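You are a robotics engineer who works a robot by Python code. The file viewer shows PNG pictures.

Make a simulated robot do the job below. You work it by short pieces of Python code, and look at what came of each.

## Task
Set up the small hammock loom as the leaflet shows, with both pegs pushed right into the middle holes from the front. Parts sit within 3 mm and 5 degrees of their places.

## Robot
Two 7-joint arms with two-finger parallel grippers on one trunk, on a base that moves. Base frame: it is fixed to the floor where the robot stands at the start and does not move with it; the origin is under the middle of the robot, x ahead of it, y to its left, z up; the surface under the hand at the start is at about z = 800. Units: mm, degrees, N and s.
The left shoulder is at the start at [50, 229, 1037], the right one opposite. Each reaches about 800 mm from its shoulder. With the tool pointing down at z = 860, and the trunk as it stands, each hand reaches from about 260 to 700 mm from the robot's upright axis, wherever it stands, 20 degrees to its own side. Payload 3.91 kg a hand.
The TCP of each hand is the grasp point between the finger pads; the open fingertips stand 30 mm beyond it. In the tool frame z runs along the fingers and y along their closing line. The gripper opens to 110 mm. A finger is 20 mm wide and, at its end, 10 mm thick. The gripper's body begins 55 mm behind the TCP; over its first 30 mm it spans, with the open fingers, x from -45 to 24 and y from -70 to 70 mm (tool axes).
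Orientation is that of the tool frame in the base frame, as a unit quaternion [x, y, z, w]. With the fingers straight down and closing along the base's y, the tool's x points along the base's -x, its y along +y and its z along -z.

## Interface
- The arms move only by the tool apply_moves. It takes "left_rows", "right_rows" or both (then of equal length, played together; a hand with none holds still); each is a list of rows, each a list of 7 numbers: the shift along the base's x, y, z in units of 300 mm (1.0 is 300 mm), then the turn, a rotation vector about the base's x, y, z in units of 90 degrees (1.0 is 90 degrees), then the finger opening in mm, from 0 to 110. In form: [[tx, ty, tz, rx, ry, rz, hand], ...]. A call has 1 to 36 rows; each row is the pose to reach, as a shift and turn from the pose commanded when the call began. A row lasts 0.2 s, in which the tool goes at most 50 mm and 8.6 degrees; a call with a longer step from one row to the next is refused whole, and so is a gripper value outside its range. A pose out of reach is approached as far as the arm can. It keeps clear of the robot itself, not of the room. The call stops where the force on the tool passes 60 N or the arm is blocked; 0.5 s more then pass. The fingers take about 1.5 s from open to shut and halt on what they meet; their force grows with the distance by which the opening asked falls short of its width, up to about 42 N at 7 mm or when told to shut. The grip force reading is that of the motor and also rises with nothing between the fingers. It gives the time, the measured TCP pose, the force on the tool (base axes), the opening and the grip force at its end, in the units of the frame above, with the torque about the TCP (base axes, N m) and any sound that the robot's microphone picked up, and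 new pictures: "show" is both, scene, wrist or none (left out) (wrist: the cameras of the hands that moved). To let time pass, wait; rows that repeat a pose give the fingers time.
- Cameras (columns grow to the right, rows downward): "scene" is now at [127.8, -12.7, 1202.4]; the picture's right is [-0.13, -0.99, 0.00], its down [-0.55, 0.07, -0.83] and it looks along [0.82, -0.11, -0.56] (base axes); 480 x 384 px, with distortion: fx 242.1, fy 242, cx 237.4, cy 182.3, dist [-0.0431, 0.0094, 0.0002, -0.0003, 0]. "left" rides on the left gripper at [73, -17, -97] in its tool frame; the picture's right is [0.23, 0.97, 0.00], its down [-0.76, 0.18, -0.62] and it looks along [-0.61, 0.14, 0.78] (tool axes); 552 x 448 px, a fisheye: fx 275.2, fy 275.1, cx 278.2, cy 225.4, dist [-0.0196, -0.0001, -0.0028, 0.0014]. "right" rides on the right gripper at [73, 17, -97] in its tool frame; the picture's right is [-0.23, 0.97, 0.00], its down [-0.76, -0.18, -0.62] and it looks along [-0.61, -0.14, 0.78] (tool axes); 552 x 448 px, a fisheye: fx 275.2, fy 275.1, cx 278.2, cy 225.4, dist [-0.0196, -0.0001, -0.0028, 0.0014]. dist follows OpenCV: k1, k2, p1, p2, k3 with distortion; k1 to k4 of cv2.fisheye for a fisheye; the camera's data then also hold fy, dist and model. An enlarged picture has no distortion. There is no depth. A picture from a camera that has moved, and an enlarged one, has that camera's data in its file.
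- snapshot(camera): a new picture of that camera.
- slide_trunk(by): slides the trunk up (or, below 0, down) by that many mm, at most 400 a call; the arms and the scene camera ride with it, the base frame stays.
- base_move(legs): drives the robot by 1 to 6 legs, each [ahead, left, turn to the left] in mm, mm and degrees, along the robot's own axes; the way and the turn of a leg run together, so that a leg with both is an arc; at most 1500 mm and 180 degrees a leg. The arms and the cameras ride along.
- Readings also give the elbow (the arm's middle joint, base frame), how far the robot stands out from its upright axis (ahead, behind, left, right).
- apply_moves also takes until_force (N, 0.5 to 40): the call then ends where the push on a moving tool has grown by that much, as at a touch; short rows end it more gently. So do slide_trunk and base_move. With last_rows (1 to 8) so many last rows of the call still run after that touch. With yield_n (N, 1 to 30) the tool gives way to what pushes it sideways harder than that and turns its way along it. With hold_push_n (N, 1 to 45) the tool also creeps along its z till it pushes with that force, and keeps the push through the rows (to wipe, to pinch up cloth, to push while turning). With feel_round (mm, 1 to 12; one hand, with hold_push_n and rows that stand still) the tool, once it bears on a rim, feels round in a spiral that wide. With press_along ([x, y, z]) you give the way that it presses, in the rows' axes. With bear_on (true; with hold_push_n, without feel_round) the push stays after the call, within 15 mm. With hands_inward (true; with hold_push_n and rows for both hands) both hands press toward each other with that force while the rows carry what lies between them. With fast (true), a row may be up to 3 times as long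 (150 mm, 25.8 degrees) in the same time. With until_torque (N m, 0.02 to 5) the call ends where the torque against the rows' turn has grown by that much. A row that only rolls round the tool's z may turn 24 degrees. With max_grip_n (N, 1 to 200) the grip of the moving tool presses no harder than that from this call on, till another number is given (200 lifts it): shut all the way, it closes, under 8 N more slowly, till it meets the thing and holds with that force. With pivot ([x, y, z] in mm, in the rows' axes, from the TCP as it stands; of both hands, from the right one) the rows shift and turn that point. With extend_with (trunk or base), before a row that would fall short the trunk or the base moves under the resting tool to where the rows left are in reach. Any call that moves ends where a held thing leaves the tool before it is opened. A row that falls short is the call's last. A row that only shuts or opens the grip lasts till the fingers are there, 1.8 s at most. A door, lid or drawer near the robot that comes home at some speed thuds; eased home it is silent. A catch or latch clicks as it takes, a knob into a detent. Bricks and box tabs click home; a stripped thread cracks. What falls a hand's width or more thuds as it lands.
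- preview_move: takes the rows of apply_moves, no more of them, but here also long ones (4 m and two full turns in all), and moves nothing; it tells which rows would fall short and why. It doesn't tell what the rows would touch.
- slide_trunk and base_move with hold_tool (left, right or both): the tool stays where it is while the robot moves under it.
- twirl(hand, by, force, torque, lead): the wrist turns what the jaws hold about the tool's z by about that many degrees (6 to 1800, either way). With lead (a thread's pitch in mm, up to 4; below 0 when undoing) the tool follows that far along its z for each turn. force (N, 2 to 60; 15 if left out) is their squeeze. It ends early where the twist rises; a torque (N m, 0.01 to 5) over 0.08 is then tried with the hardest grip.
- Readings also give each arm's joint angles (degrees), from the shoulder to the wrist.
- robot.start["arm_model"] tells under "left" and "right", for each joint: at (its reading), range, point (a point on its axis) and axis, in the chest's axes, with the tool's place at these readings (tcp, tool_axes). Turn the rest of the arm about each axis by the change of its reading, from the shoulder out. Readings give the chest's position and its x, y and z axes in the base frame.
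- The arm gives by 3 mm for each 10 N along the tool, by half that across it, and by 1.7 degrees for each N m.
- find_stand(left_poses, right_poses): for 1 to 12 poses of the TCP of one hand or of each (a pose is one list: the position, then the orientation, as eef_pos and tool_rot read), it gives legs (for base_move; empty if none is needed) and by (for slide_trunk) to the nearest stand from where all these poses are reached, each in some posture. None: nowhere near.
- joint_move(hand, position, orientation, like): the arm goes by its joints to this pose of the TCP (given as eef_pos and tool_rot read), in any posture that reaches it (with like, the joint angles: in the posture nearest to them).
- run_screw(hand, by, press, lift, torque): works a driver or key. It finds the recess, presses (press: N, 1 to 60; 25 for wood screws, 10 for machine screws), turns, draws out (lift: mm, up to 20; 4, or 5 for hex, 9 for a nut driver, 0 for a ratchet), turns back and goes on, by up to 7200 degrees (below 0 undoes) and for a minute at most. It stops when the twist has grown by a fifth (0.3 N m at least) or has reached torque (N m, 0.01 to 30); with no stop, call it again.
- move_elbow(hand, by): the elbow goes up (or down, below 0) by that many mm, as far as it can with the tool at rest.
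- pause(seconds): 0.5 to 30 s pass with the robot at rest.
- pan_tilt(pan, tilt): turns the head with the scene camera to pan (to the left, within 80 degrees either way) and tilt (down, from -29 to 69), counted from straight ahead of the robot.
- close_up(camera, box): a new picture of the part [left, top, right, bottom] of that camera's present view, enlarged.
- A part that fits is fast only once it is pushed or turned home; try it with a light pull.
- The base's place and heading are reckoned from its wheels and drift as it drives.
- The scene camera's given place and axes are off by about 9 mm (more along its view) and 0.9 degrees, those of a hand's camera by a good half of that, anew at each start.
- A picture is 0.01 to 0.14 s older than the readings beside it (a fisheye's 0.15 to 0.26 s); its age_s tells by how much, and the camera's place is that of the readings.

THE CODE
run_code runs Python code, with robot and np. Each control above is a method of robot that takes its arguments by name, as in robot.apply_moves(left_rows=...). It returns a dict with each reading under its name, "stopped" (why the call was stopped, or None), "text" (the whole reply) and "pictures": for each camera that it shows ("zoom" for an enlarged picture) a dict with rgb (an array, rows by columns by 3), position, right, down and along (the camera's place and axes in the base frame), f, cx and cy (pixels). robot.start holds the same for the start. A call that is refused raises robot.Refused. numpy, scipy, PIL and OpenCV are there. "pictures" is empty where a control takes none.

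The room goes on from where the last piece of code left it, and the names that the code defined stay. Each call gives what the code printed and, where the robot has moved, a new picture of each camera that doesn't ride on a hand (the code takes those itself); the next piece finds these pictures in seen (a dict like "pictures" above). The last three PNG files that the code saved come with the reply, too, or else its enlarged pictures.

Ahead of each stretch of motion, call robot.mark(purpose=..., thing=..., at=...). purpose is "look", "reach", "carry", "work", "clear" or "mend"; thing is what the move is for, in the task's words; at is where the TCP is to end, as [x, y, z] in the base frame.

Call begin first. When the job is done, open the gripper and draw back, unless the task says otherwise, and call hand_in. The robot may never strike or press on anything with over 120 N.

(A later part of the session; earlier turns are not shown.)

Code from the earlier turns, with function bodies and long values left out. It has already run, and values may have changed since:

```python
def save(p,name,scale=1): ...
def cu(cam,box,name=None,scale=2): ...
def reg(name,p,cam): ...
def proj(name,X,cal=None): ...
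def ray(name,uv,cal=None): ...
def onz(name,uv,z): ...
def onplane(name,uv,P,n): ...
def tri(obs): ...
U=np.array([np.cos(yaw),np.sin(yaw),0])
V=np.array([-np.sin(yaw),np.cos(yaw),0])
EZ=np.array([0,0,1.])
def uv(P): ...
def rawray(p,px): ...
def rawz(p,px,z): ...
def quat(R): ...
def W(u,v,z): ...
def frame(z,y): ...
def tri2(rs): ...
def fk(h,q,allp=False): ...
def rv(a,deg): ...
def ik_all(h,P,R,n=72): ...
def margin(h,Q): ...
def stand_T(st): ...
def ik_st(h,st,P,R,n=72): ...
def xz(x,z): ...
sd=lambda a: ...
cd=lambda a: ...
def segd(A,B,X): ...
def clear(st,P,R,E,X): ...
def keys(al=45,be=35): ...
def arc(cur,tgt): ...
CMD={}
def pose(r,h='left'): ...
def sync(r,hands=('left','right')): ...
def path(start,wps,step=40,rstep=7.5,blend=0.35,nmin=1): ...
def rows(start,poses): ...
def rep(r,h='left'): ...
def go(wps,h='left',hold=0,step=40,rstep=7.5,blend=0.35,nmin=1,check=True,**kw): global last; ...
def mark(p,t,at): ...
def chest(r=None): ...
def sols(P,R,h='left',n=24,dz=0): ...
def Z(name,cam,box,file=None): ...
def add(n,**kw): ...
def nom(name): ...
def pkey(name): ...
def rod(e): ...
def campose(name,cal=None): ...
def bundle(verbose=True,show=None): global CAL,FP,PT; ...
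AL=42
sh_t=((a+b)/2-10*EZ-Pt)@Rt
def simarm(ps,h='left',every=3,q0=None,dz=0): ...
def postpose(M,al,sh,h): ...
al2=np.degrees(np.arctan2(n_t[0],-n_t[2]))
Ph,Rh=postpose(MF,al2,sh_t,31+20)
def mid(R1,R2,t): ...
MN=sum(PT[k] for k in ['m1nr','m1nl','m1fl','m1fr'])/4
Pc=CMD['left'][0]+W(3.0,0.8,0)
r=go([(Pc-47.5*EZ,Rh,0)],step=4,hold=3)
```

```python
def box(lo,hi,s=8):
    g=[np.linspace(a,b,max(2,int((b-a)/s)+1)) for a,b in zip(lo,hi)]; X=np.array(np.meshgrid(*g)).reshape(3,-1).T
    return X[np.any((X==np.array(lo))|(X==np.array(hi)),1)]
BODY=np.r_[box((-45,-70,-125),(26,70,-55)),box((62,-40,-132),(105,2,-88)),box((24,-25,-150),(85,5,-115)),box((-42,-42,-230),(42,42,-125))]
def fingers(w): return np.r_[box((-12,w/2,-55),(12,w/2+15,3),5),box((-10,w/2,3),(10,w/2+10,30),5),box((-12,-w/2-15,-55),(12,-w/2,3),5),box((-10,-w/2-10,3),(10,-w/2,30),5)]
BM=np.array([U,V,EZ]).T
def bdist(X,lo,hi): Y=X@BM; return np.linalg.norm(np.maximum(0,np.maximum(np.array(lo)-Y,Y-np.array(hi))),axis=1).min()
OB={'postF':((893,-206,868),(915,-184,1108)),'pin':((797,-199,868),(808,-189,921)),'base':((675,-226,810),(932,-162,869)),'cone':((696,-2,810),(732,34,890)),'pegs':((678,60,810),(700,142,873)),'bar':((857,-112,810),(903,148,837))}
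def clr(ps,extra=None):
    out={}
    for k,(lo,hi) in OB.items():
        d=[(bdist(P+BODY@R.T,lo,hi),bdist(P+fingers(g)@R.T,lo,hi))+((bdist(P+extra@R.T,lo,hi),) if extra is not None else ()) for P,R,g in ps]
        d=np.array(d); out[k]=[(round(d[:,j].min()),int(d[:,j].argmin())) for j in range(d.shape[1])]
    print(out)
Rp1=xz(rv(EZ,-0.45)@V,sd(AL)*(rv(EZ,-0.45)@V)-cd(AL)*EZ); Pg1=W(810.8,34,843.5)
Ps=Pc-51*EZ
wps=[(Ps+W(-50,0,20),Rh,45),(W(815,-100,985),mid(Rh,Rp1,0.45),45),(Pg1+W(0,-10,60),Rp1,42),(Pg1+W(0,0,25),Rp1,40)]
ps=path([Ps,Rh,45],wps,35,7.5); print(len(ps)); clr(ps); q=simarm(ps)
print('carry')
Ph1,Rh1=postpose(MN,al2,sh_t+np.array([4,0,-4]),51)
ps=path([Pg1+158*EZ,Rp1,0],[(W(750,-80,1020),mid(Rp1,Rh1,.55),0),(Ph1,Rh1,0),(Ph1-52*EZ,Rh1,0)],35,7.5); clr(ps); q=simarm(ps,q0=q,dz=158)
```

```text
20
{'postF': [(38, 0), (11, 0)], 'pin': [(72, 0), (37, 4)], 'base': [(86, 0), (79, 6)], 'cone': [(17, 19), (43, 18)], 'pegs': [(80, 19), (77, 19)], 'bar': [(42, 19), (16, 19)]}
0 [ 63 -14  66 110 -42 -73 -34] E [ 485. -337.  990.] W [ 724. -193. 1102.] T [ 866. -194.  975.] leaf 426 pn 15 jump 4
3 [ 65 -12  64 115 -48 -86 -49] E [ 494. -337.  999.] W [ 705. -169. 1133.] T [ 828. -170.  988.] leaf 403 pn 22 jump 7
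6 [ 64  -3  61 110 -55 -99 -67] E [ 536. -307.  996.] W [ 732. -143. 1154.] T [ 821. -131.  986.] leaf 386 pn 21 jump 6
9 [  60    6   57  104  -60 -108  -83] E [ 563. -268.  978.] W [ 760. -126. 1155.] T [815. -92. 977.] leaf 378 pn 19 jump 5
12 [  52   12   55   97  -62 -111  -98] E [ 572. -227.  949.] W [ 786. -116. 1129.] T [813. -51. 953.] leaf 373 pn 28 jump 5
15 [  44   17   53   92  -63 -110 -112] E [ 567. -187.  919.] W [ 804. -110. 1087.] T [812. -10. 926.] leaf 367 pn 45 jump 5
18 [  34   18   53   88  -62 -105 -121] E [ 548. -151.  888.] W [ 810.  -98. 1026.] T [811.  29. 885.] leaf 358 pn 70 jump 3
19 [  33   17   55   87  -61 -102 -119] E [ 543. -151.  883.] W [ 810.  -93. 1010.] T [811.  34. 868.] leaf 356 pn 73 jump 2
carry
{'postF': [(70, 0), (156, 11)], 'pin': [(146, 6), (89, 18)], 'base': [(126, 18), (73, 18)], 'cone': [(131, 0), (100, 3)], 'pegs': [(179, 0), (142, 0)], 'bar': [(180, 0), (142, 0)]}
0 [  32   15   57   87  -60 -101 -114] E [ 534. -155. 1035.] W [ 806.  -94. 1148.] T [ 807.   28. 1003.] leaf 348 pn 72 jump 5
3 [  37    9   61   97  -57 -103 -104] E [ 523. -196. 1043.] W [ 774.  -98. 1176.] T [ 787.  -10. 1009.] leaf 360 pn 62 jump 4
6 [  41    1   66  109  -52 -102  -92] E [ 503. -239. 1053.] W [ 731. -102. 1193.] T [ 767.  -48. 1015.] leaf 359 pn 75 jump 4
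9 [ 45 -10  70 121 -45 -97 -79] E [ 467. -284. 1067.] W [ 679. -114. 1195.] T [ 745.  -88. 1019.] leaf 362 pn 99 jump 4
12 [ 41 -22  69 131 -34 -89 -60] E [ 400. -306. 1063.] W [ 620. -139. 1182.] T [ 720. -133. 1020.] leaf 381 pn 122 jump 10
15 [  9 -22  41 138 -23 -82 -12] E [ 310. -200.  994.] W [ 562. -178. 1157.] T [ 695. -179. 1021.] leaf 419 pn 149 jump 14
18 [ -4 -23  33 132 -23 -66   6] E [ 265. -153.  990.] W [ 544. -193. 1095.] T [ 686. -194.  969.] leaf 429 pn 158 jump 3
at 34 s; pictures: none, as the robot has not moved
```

```python
DZ=155
Pr=Ps+W(-50,0,20)
def shift(wps,dz): return [(P-dz*EZ,R,g) for P,R,g in wps]
w1=[(W(815,-100,985),mid(Rh,Rp1,0.45),45),(Pg1+W(0,-10,60),Rp1,42),(Pg1,Rp1,40)]
w2=[(Pg1+60*EZ,Rp1,0),(W(770,-80,1020),mid(Rp1,Rh1,.5),0),(Ph1,Rh1,0),(Ph1-52*EZ,Rh1,0)]
allw=[(Pr,Rh,45)]+shift([(Pr,Rh,45)]+w1+w2,DZ)
ps=path([Ps,Rh,45],allw,35,7.5,blend=0); q=simarm(ps,every=4)
ps2=path([Ps,Rh,45],allw,120,25,blend=0); print(len(ps2),robot.preview_move(left_rows=rows(CMD['left'],ps2))['text'])
```

```text
0 [ 63 -14  66 110 -42 -73 -34] E [ 485. -338.  990.] W [ 724. -193. 1102.] T [ 866. -194.  976.] leaf 426 pn 15 jump 4
4 [ 53 -21  74 113 -32 -63 -36] E [ 432. -335.  951.] W [ 690. -193. 1012.] T [ 832. -194.  886.] leaf 423 pn 12 jump 5
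8 [ 48 -14  74 108 -32 -72 -48] E [ 453. -304.  921.] W [ 710. -162.  983.] T [ 826. -161.  833.] leaf 399 pn 23 jump 6
12 [ 44  -3  68 103 -42 -90 -67] E [ 495. -261.  905.] W [ 748. -133. 1006.] T [ 817. -109.  830.] leaf 377 pn 32 jump 5
16 [ 37   6  63  91 -47 -96 -83] E [ 513. -205.  882.] W [ 785. -117.  976.] T [813. -53. 799.] leaf 380 pn 46 jump 4
20 [ 28  13  57  79 -52 -95 -97] E [ 515. -151.  863.] W [ 807. -108.  917.] T [812.   3. 762.] leaf 367 pn 67 jump 3
24 [ 23  15  57  68 -53 -88 -98] E [ 511. -125.  856.] W [810. -93. 856.] T [811.  34. 715.] leaf 346 pn 87 jump 3
28 [ 31   9  61  90 -52 -97 -97] E [ 508. -178.  868.] W [ 784. -102.  958.] T [795.  -9. 793.] leaf 368 pn 64 jump 5
32 [ 43  -1  66 108 -50 -99 -86] E [ 499. -250.  900.] W [ 732. -113. 1030.] T [775. -66. 851.] leaf 350 pn 53 jump 4
36 [ 46 -17  70 126 -41 -92 -68] E [ 435. -308.  918.] W [ 652. -136. 1034.] T [ 739. -123.  865.] leaf 360 pn 75 jump 5
40 [ 10 -22  41 138 -23 -83 -13] E [ 315. -203.  836.] W [ 565. -178. 1002.] T [ 697. -180.  866.] leaf 404 pn 138 jump 16
43 [ -4 -23  33 132 -23 -67   6] E [ 266. -154.  832.] W [ 544. -193.  940.] T [ 686. -194.  814.] leaf 413 pn 158 jump 3
14 every row is in reach
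at 34 s; pictures: scene
```

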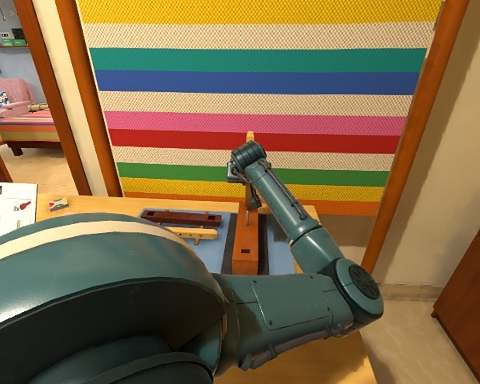

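```python
mark('work','far post',Ps)
r=go([(Ps,Rh,0)],step=2)
mark('clear','far post',Pr)
r=go([(Ps,Rh,42)])
r=go([(Pr,Rh,42)],step=25)
Z('h1','left',[215,60,375,220],'c.png')
mark('reach','near post',Pg1)
r=robot.slide_trunk(by=DZ,hold_tool='left'); last=r; sync(r); rep(r)
w1=[(W(815,-100,985),mid(Rh,Rp1,0.45),42),(Pg1+W(0,-10,65),Rp1,42),(Pg1+W(0,0,30),Rp1,42)]
ps=path(CMD['left'],w1,35,7.5); clr(ps)
```

```text
t 34.4 stopped None | tcp [ 880.62 -195.34  969.5 ] x [-0.65  0.   -0.76] z [ 0.76 -0.01 -0.65] | F [1.68 0.28 3.2 ] M [ 0.02 -0.24  0.01] w 19.7 41.8
   q [63.1, -12.0, 67.2, 106.1, -40.9, -70.0, -33.3] elbow [ 490.36 -331.62  990.5 ] chest [ 144.72 -193.47 1122.5 ]
   left joints allow a turn about the tool's z of : [240.0, -350.0]
t 35.6 stopped None | tcp [ 880.42 -195.37  969.4 ] x [-0.65  0.01 -0.76] z [ 0.76 -0.01 -0.65] | F [0.15 0.33 0.2 ] M [-0.04 -0.04  0.02] w 42.4 0.0
   q [63.0, -12.1, 67.2, 106.3, -40.9, -70.0, -33.4] elbow [ 491.49 -332.95  989.2 ] chest [ 144.83 -193.55 1122.4 ]
   left_mean force : [0.13, 0.19, 0.2]
   right_mean force : [-0.05, 0.07, 0.18]
   left joints allow a turn about the tool's z of : [240.0, -350.0]
t 37.1 stopped None | tcp [ 830.03 -194.17  988.8 ] x [-0.66  0.01 -0.75] z [ 0.75 -0.01 -0.66] | F [ 0.16 -0.38  0.1 ] M [-0.03  0.01  0.04] w 42.4 0.1
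   q [59.7, -17.2, 61.9, 117.8, -42.0, -77.5, -33.7] elbow [ 462.81 -337.85  980.3 ] chest [ 145.37 -192.55 1123.6 ]
   left joints allow a turn about the tool's z of : [300.0, -350.0]
t 39.0 stopped None | tcp [ 830.31 -194.02  988.3 ] x [-0.66  0.01 -0.75] z [ 0.75 -0.01 -0.66] | F [ 0.69 -1.1   0.7 ] M [-0.   -0.03 -0.02] w 42.4 0.1
   q [51.5, -19.8, 67.6, 115.4, -33.4, -68.3, -32.5] elbow [ 437.98 -327.61 1017.6 ] chest [ 145.55 -193.63 1198.2 ]
   left hand out of reach, approached as far as the arm can : row 1
{'postF': [(45, 15), (36, 0)], 'pin': [(78, 10), (36, 3)], 'base': [(101, 13), (79, 4)], 'cone': [(20, 18), (43, 18)], 'pegs': [(83, 18), (77, 18)], 'bar': [(47, 18), (17, 18)]}
at 39 s; pictures: scene, c.png
```

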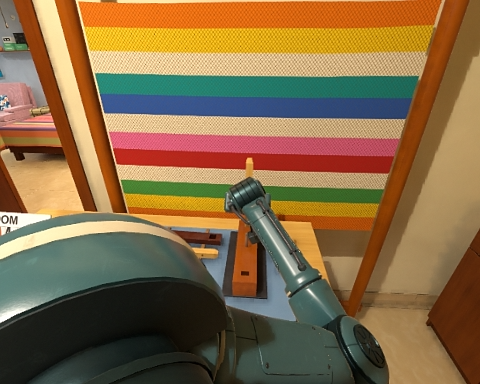

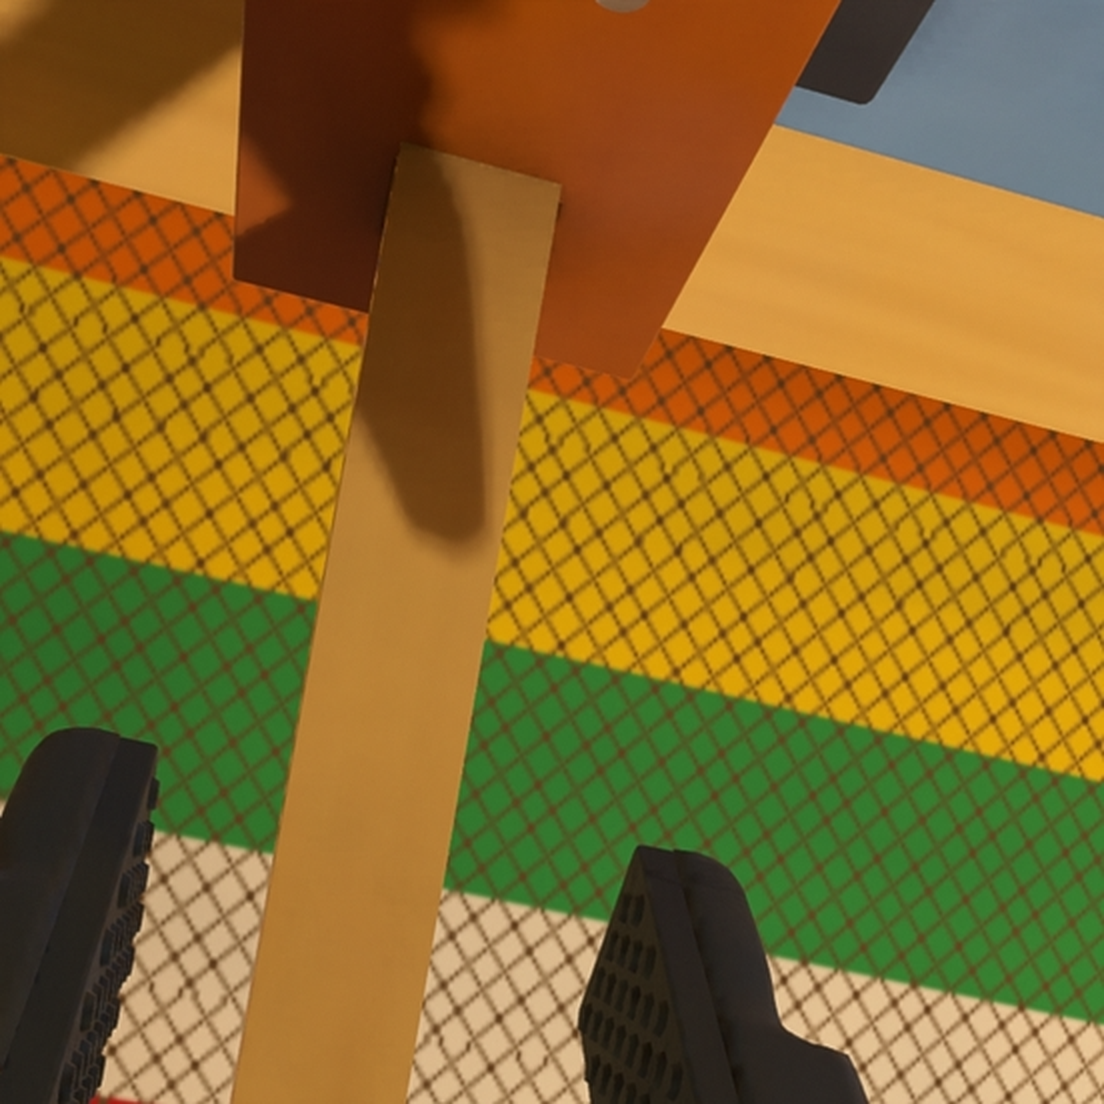

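```python
simarm(ps,every=6)
r=go(w1,step=35,rstep=7.5,hold=1)
Z('i1','left',[160,10,390,240],'a.png')
L=robot.snapshot(camera='left')['pictures']['left']; save(L,'l.png',2)
```

```text
0 [ 52 -18  68 116 -34 -71 -36] E [ 444. -327. 1020.] W [ 691. -186. 1118.] T [ 829. -188.  988.] leaf 416 pn 16 jump 4
6 [  48    1   60  107  -44 -101  -66] E [ 522. -260.  999.] W [ 744. -134. 1158.] T [ 818. -114.  984.] leaf 382 pn 30 jump 5
12 [  37   14   54   93  -49 -109  -93] E [ 542. -177.  966.] W [ 795. -114. 1117.] T [813. -35. 945.] leaf 364 pn 52 jump 4
18 [  23   18   52   81  -50 -100 -107] E [ 520. -116.  937.] W [ 810.  -93. 1015.] T [811.  34. 874.] leaf 333 pn 89 jump 3
t 43.3 stopped None | tcp [810.85  30.75 874.7 ] x [0.01 0.74 0.67] z [ 0.01  0.67 -0.74] | F [ 0.15 -0.28  0.4 ] M [0.02 0.   0.01] w 42.4 0.0
   q [29.3, 14.1, 58.4, 80.4, -59.5, -94.4, -110.5] elbow [ 522.21 -148.75  947.3 ] chest [ 145.19 -192.68 1199.1 ]
   left joints allow a turn about the tool's z of : [130.0, -290.0]
at 43 s; pictures: scene, a.png, l.png
```

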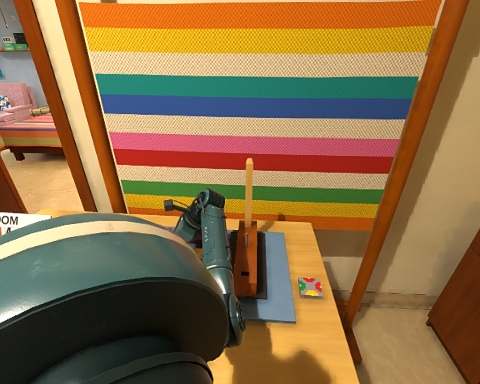

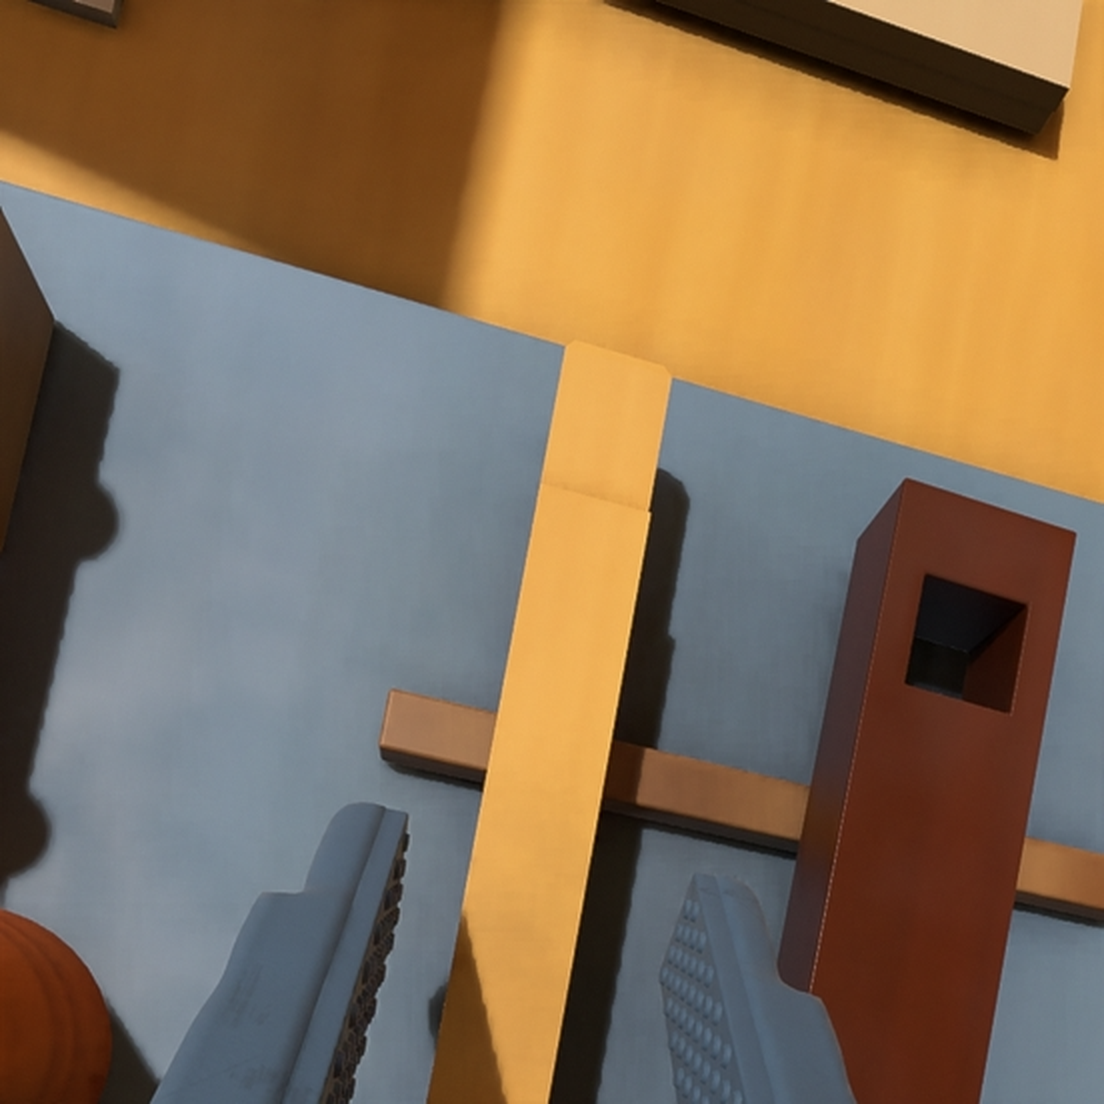

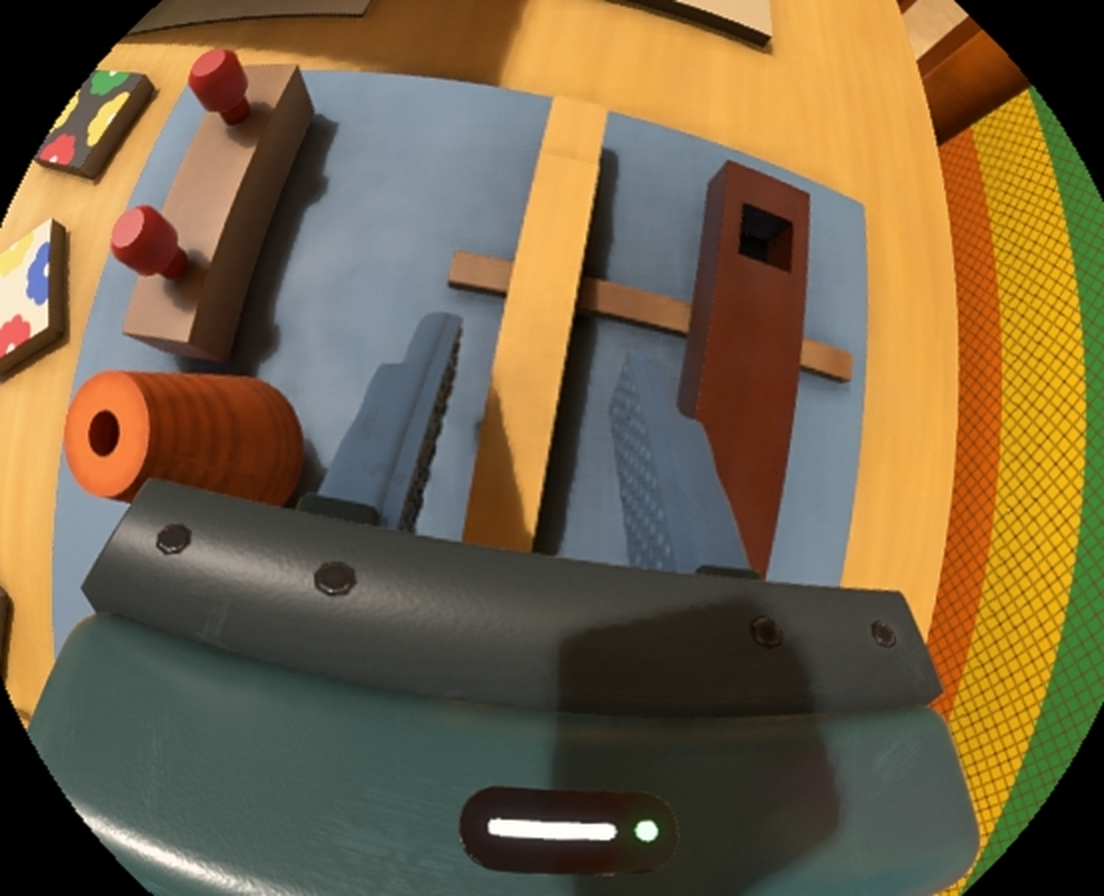

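```python
Z('i2','left',[25,100,165,260],'a.png')
Z('i3','left',[50,15,170,145],'b.png')
add('p1s_tn',i1=(541,482)); add('p1s_tf',i1=(651,512)); add('railL',i1=(390,688)); add('bar_nl',i1=(906,478)); add('bar_fl',i1=(1076,533)); add('bh_nl',i1=(925,573)); add('bh_fl',i1=(1029,603)); add('bh_fr',i1=(1011,714)); add('bh_nr',i1=(905,682))
Pt,Rt=pose(last)
for p in [(541,482),(651,512),(434,1080),(555,1080)]: print(uv(onz('i1',p,836.6)),(onz('i1',p,836.6)-Pt)@Rt)
print(uv(Rt[:,1])*57.3)
```

```text
[800.94 129.14 836.6 ] [ 47.72 -10.63  94.03]
[821.23 128.89 836.6 ] [47.63  9.67 93.96]
[799.95  21.66 836.6 ] [-32.27 -10.85  22.22]
[820.3   24.96 836.6 ] [-29.71   9.48  24.54]
[57.3  -0.41  0.03]
at 43 s; pictures: a.png, b.png
```

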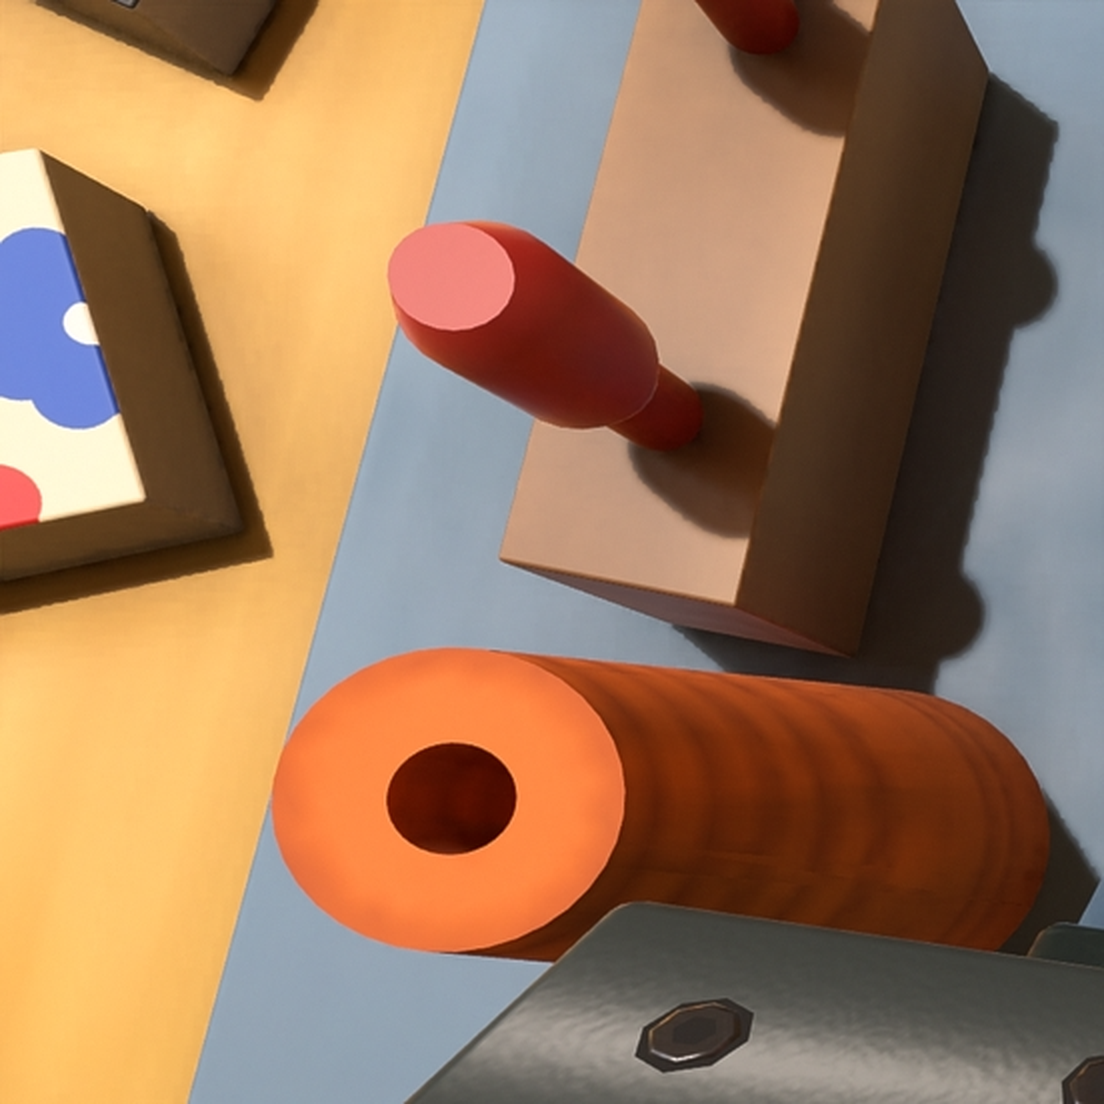

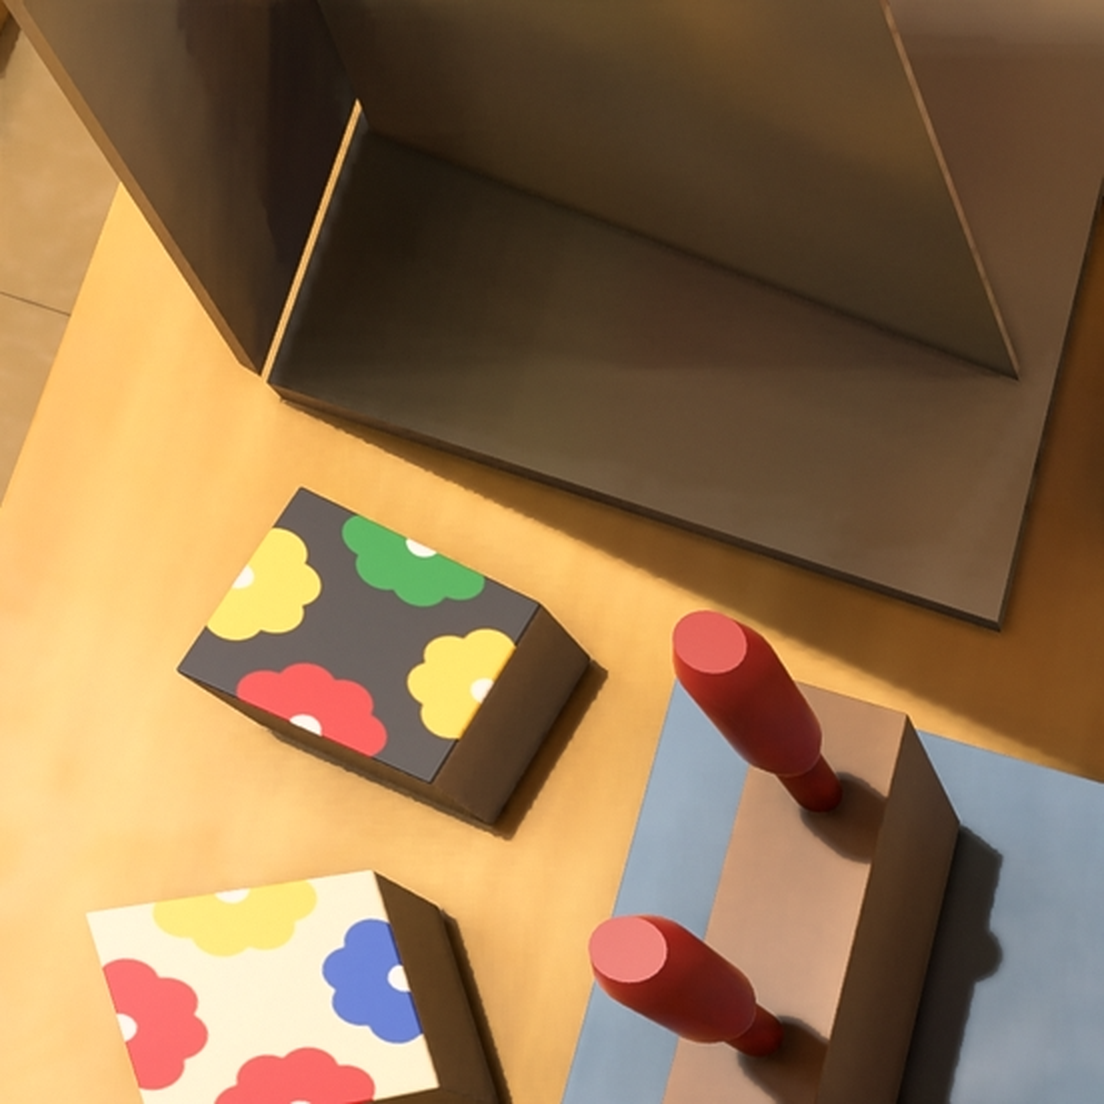

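```python
add('pegR',i2=(451,277),i3=(628,949)); add('pegL',i3=(710,642)); add('cone',i2=(451,799)); add('ph_tnr',i2=(498,560)); add('ph_tfr',i2=(737,605)); add('ph_tfl',i3=(907,714))
c=(onplane('i2',(620,902),Pt-55*Rt[:,2],Rt[:,2])-Pt)@Rt; ce=(onz('i2',(625,795),889)-Pt)@Rt; print('body corner',c,'cone edge',ce)
assert c[1]-ce[1]>8
Pg1=CMD['left'][0]+W(-0.5,1,-29)
mark('reach','near post',Pg1)
r=go([(Pg1,Rp1,30)],step=6,until_force=6)
assert not r['stopped']
r=go([(Pg1,Rp1,0)])
Z('j1','left',[160,10,390,240],'a.png'); Pj,Rj=pose(last)
mark('carry','near post',postpose(MN,al2,sh_t,0)[0])
r=robot.slide_trunk(by=80); last=r; sync(r); rep(r)
Z('j2','left',[235,20,355,140],'b.png')
```

```text
body corner [ 23.92 -53.89 -55.  ] cone edge [ -1.01 -83.84 -20.17]
t 45.0 stopped None | tcp [810.84  34.4  845.6 ] x [0.   0.74 0.67] z [ 0.    0.67 -0.74] | F [-0.61 -0.   -0.5 ] M [0.   0.   0.05] w 30.4 0.1
   q [27.8, 13.7, 59.4, 76.7, -58.5, -91.3, -106.8] elbow [ 517.69 -148.39  941.  ] chest [ 145.21 -192.78 1199.1 ]
   left joints allow a turn about the tool's z of : [130.0, -280.0]
t 45.8 stopped None | tcp [810.86  34.3  845.5 ] x [0.01 0.74 0.67] z [ 0.01  0.67 -0.74] | F [-0.57 -0.81 -0.4 ] M [-0.02  0.03  0.  ] w 19.4 41.9
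   q [27.8, 13.7, 59.3, 76.7, -58.5, -91.3, -106.8] elbow [ 517.69 -148.39  941.  ] chest [ 145.21 -192.78 1199.1 ]
   left_mean force : [-0.16, 0.25, -0.19]
   right_mean force : [-0.19, 0.23, -0.15]
   left joints allow a turn about the tool's z of : [130.0, -280.0]
t 47.4 stopped None | tcp [810.96  32.49 924.7 ] x [0.   0.74 0.67] z [ 0.    0.67 -0.74] | F [-0.61 -0.61 -1.4 ] M [0.   0.04 0.01] w 19.4 42.1
   q [28.4, 13.4, 60.1, 76.7, -59.3, -90.7, -107.1] elbow [ 518.61 -147.83 1021.9 ] chest [ 145.59 -193.22 1278.7 ]
at 47 s; pictures: scene, a.png, b.png
```

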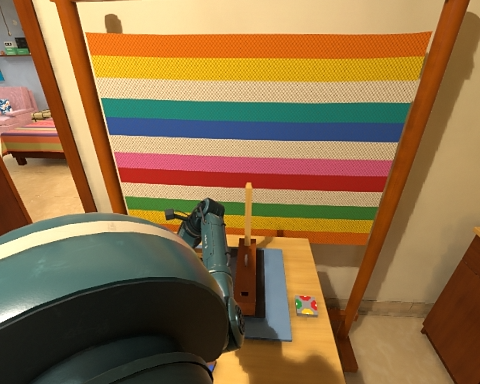

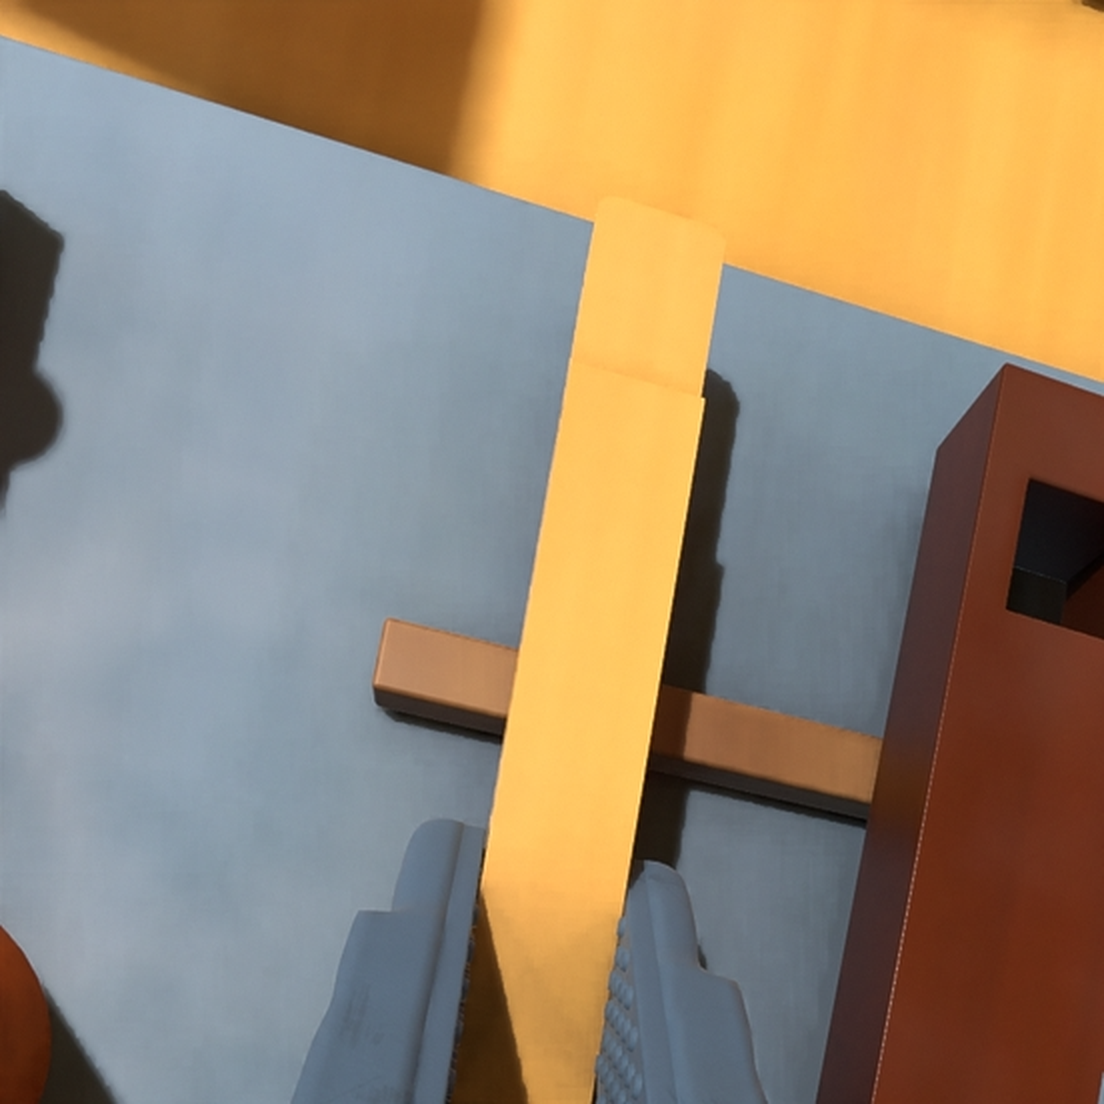

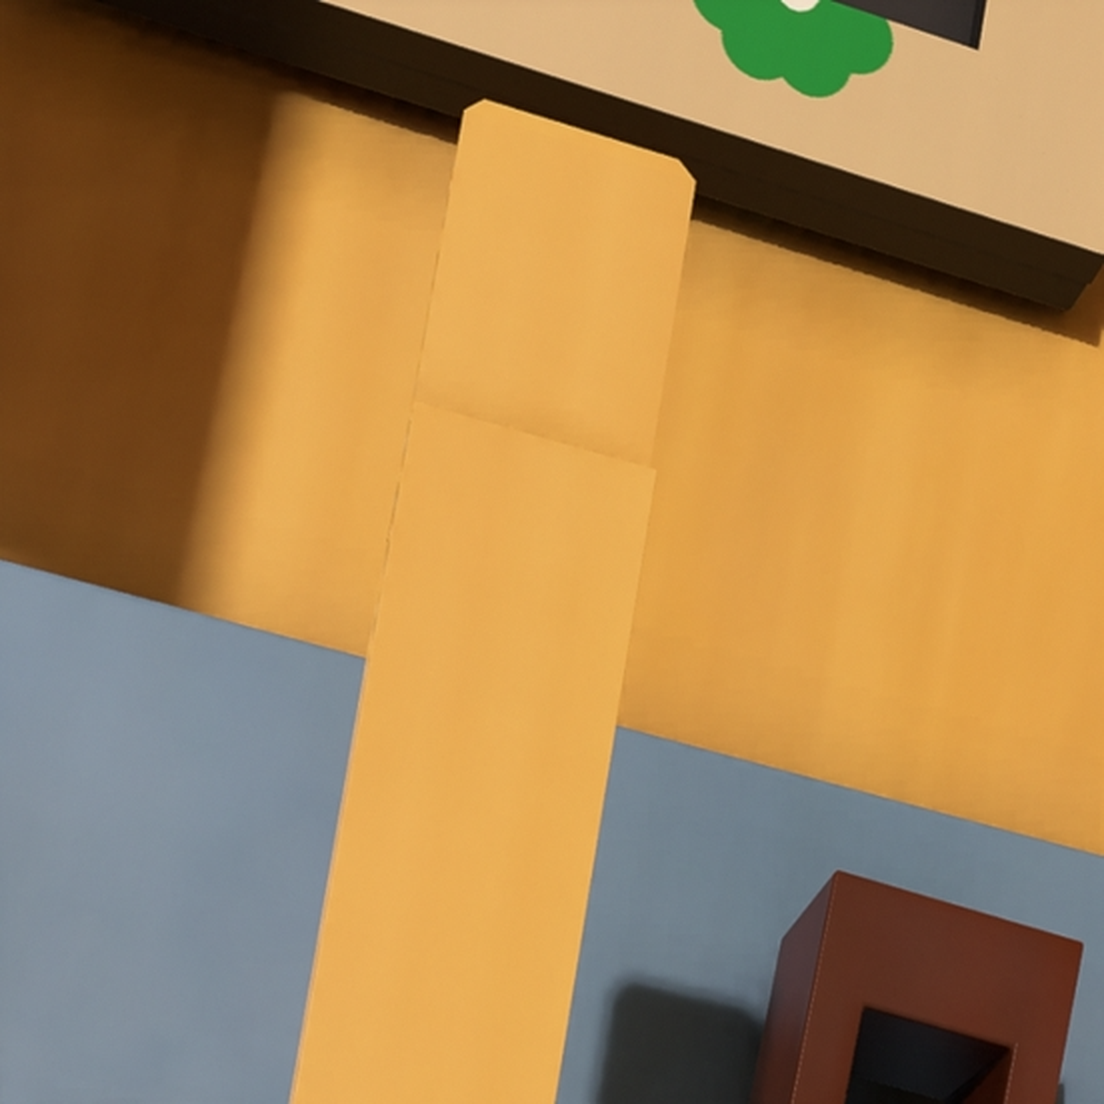

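```python
a,b=onz('j1',(570,359),836.6),onz('j1',(705,399),836.6)
sh_t=((a+b)/2-10*EZ-Pj)@Rj; n_t=EZ@Rj; al1=np.degrees(np.arctan2(n_t[0],-n_t[2])); a_t=np.array([cd(al1),0,sd(al1)]); print(sh_t,al1,np.linalg.norm(a-b))
Pt,Rt=pose(last)
print([(onplane('j2',p,Pt+Rt@(sh_t+10*n_t),Rt@n_t)-Pt)@Rt-10*n_t for p in [(414,401),(656,470)]])
POSTX=np.array([sh_t+s*a_t+i*10*n_t+np.array([0,j*10,0]) for s in np.linspace(-237,31,28) for i in (-1,1) for j in (-1,1)])
Ph1,Rh1=postpose(MN,al1,sh_t,31+15)
w2=[(W(765,-95,1015),mid(Rp1,Rh1,.55),0),(Ph1,Rh1,0)]
ps=path(CMD['left'],w2,30,7); clr(ps,POSTX); simarm(ps)
print(robot.preview_move(left_rows=rows(CMD['left'],ps+[(Ph1-50*EZ,Rh1,0)]))['text'])
def jpath(qt,n=16,g=0,h='left'):
    o,Rc=chest(); q0=np.array(last[h+'_joint angles']); out=[]
    for s in np.linspace(0,1,n):
        P,RT=fk(h,q0+(qt-q0)*s); out.append((o+Rc@P,Rc@RT,g))
    return out
def near(P,R,like,h='left'):
    Q,E=sols(P,R,h,120); j=np.argmin(((Q-like)**2).sum(1)); return Q[j],E[j]
qt,E=near(Ph1,Rh1,[-13,20,12,135,-10,-93,45]); print(qt,uv(E))
jp=jpath(qt); clr(jp,POSTX); print([uv(P+R@(sh_t+31*a_t)).round().tolist() for P,R,g in jp])
```

```text
[58.69  0.2  78.09] 41.913778348648364 20.488919705676636
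[array([ 59.8 , -10.34,  79.07]), array([59.82,  9.84, 79.1 ])]
{'postF': [(52, 0), (141, 11), (49, 7)], 'pin': [(113, 5), (92, 13), (51, 2)], 'base': [(122, 3), (112, 14), (13, 16)], 'cone': [(67, 0), (66, 2), (11, 8)], 'pegs': [(126, 0), (105, 0), (57, 6)], 'bar': [(107, 0), (74, 0), (72, 0)]}
0 [  29   12   60   79  -59  -92 -106] E [ 517. -156. 1022.] W [ 807.  -97. 1074.] T [809.  26. 929.] leaf 347 pn 72 jump 2
3 [  36    6   65   91  -57  -95 -100] E [ 513. -201. 1036.] W [ 784. -105. 1122.] T [795. -13. 957.] leaf 359 pn 54 jump 4
6 [ 43  -1  69 103 -55 -95 -92] E [ 503. -248. 1057.] W [ 750. -111. 1162.] T [781. -51. 984.] leaf 363 pn 51 jump 4
9 [ 50  -9  73 114 -51 -92 -83] E [ 482. -294. 1083.] W [ 707. -122. 1185.] T [ 764.  -89. 1006.] leaf 370 pn 77 jump 4
12 [ 54 -21  78 125 -44 -84 -73] E [ 436. -334. 1106.] W [ 652. -139. 1182.] T [ 739. -127. 1014.] leaf 380 pn 102 jump 4
15 [ 20 -23  52 134 -24 -87 -31] E [ 343. -242. 1009.] W [ 591. -163. 1161.] T [ 709. -163. 1012.] leaf 401 pn 126 jump 14
18 [  1 -23  34 138 -25 -75   2] E [ 282. -174.  989.] W [ 543. -192. 1138.] T [ 684. -193. 1011.] leaf 434 pn 162 jump 6
every row is in reach
[-16.39  18.7   12.56 137.85 -13.52 -90.99  45.44] [395.66  26.35 992.8 ]
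{'postF': [(52, 0), (112, 11), (33, 8)], 'pin': [(95, 8), (86, 13), (55, 14)], 'base': [(126, 6), (114, 15), (15, 15)], 'cone': [(56, 0), (68, 0), (69, 0)], 'pegs': [(117, 0), (104, 0), (104, 0)], 'bar': [(97, 0), (68, 0), (68, 0)]}
[[812.0, 161.0, 905.0], [808.0, 164.0, 923.0], [805.0, 162.0, 936.0], [804.0, 155.0, 946.0], [804.0, 145.0, 952.0], [806.0, 130.0, 954.0], [808.0, 112.0, 953.0], [810.0, 89.0, 950.0], [811.0, 62.0, 944.0], [810.0, 32.0, 936.0], [805.0, -1.0, 927.0], [797.0, -38.0, 917.0], [783.0, -76.0, 907.0], [763.0, -116.0, 897.0], [736.0, -155.0, 889.0], [703.0, -193.0, 884.0]]
at 47 s; pictures: scene
```

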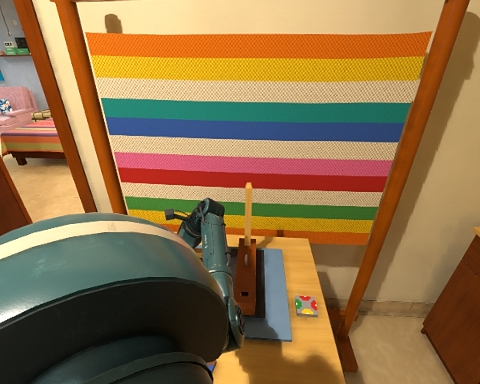

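```python
sh_t=sh_t+np.array([1.0,-0.4,-0.8])*0.7
Ph1,Rh1=postpose(MN,al1,sh_t,31+22)
qt,E=near(Ph1,Rh1,[-13,20,12,135,-10,-93,45]); clr(jpath(qt),POSTX)
def jm(P,R,q,h='left'):
    global last
    r=robot.joint_move(hand=h,position=[float(x) for x in P],orientation=[float(x) for x in quat(R)],like=[float(x) for x in q]); last=r
    CMD[h]=[P,R,CMD[h][2]]
    if r['stopped']: sync(r,(h,))
    rep(r,h); return r
r=jm(Ph1,Rh1,qt)
Z('k1','left',[235,0,355,120],'a.png')
Z('k2','scene',[205,235,285,320],'b.png')
L=robot.snapshot(camera='left')['pictures']['left']; save(L,'l.png',2)
```

```text
{'postF': [(52, 0), (112, 11), (33, 8)], 'pin': [(99, 8), (91, 13), (55, 14)], 'base': [(128, 5), (121, 15), (22, 15)], 'cone': [(56, 0), (68, 0), (69, 0)], 'pegs': [(117, 0), (104, 0), (104, 0)], 'bar': [(97, 0), (68, 0), (68, 0)]}
Traceback (most recent call last):
  File "code45", line 11, in <module>
    r=jm(Ph1,Rh1,qt)
  File "code45", line 7, in jm
    r=robot.joint_move(hand=h,position=[float(x) for x in P],orientation=[float(x) for x in quat(R)],like=[float(x) for x in q]); last=r
Refused: it found no way there; nothing moved
at 47 s; pictures: scene
```

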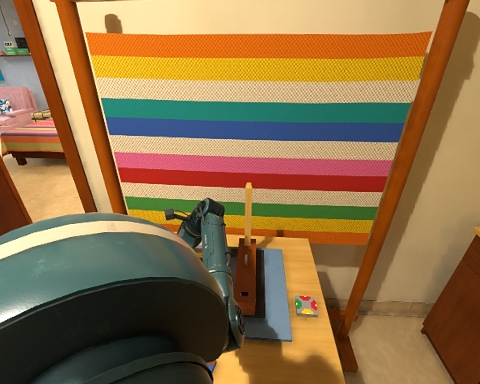

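```python
w2=[(W(785,-90,1025),mid(Rp1,Rh1,.5),0),(Ph1,Rh1,0)]
ps=path(CMD['left'],w2,28,6.5); clr(ps,POSTX)
r=go(w2,step=28,rstep=6.5,hold=1)
Z('k1','left',[235,0,355,120],'a.png')
Z('k2','scene',[205,235,285,320],'b.png')
L=robot.snapshot(camera='left')['pictures']['left']; save(L,'l.png',2)
```

```text
{'postF': [(51, 0), (131, 11), (36, 7)], 'pin': [(114, 5), (95, 14), (53, 2)], 'base': [(126, 2), (120, 15), (21, 17)], 'cone': [(68, 0), (69, 0), (29, 8)], 'pegs': [(126, 0), (106, 0), (73, 5)], 'bar': [(107, 0), (74, 0), (72, 0)]}
t 54.4 stopped None | tcp [ 685.26 -192.44 1017.6 ] x [-0.67  0.   -0.74] z [ 0.74 -0.   -0.67] | F [ 1.43 -0.06 -0.7 ] M [ 0.02  0.   -0.02] w 19.4 42.0
   q [-19.4, 37.9, 7.0, 138.5, -4.7, -95.3, 64.2] elbow [ 466.61   80.52 1045.6 ] chest [ 145.47 -193.14 1279.  ]
   left joints allow a turn about the tool's z of : [280.0, -90.0]
at 54 s; pictures: scene, a.png, b.png, l.png
```

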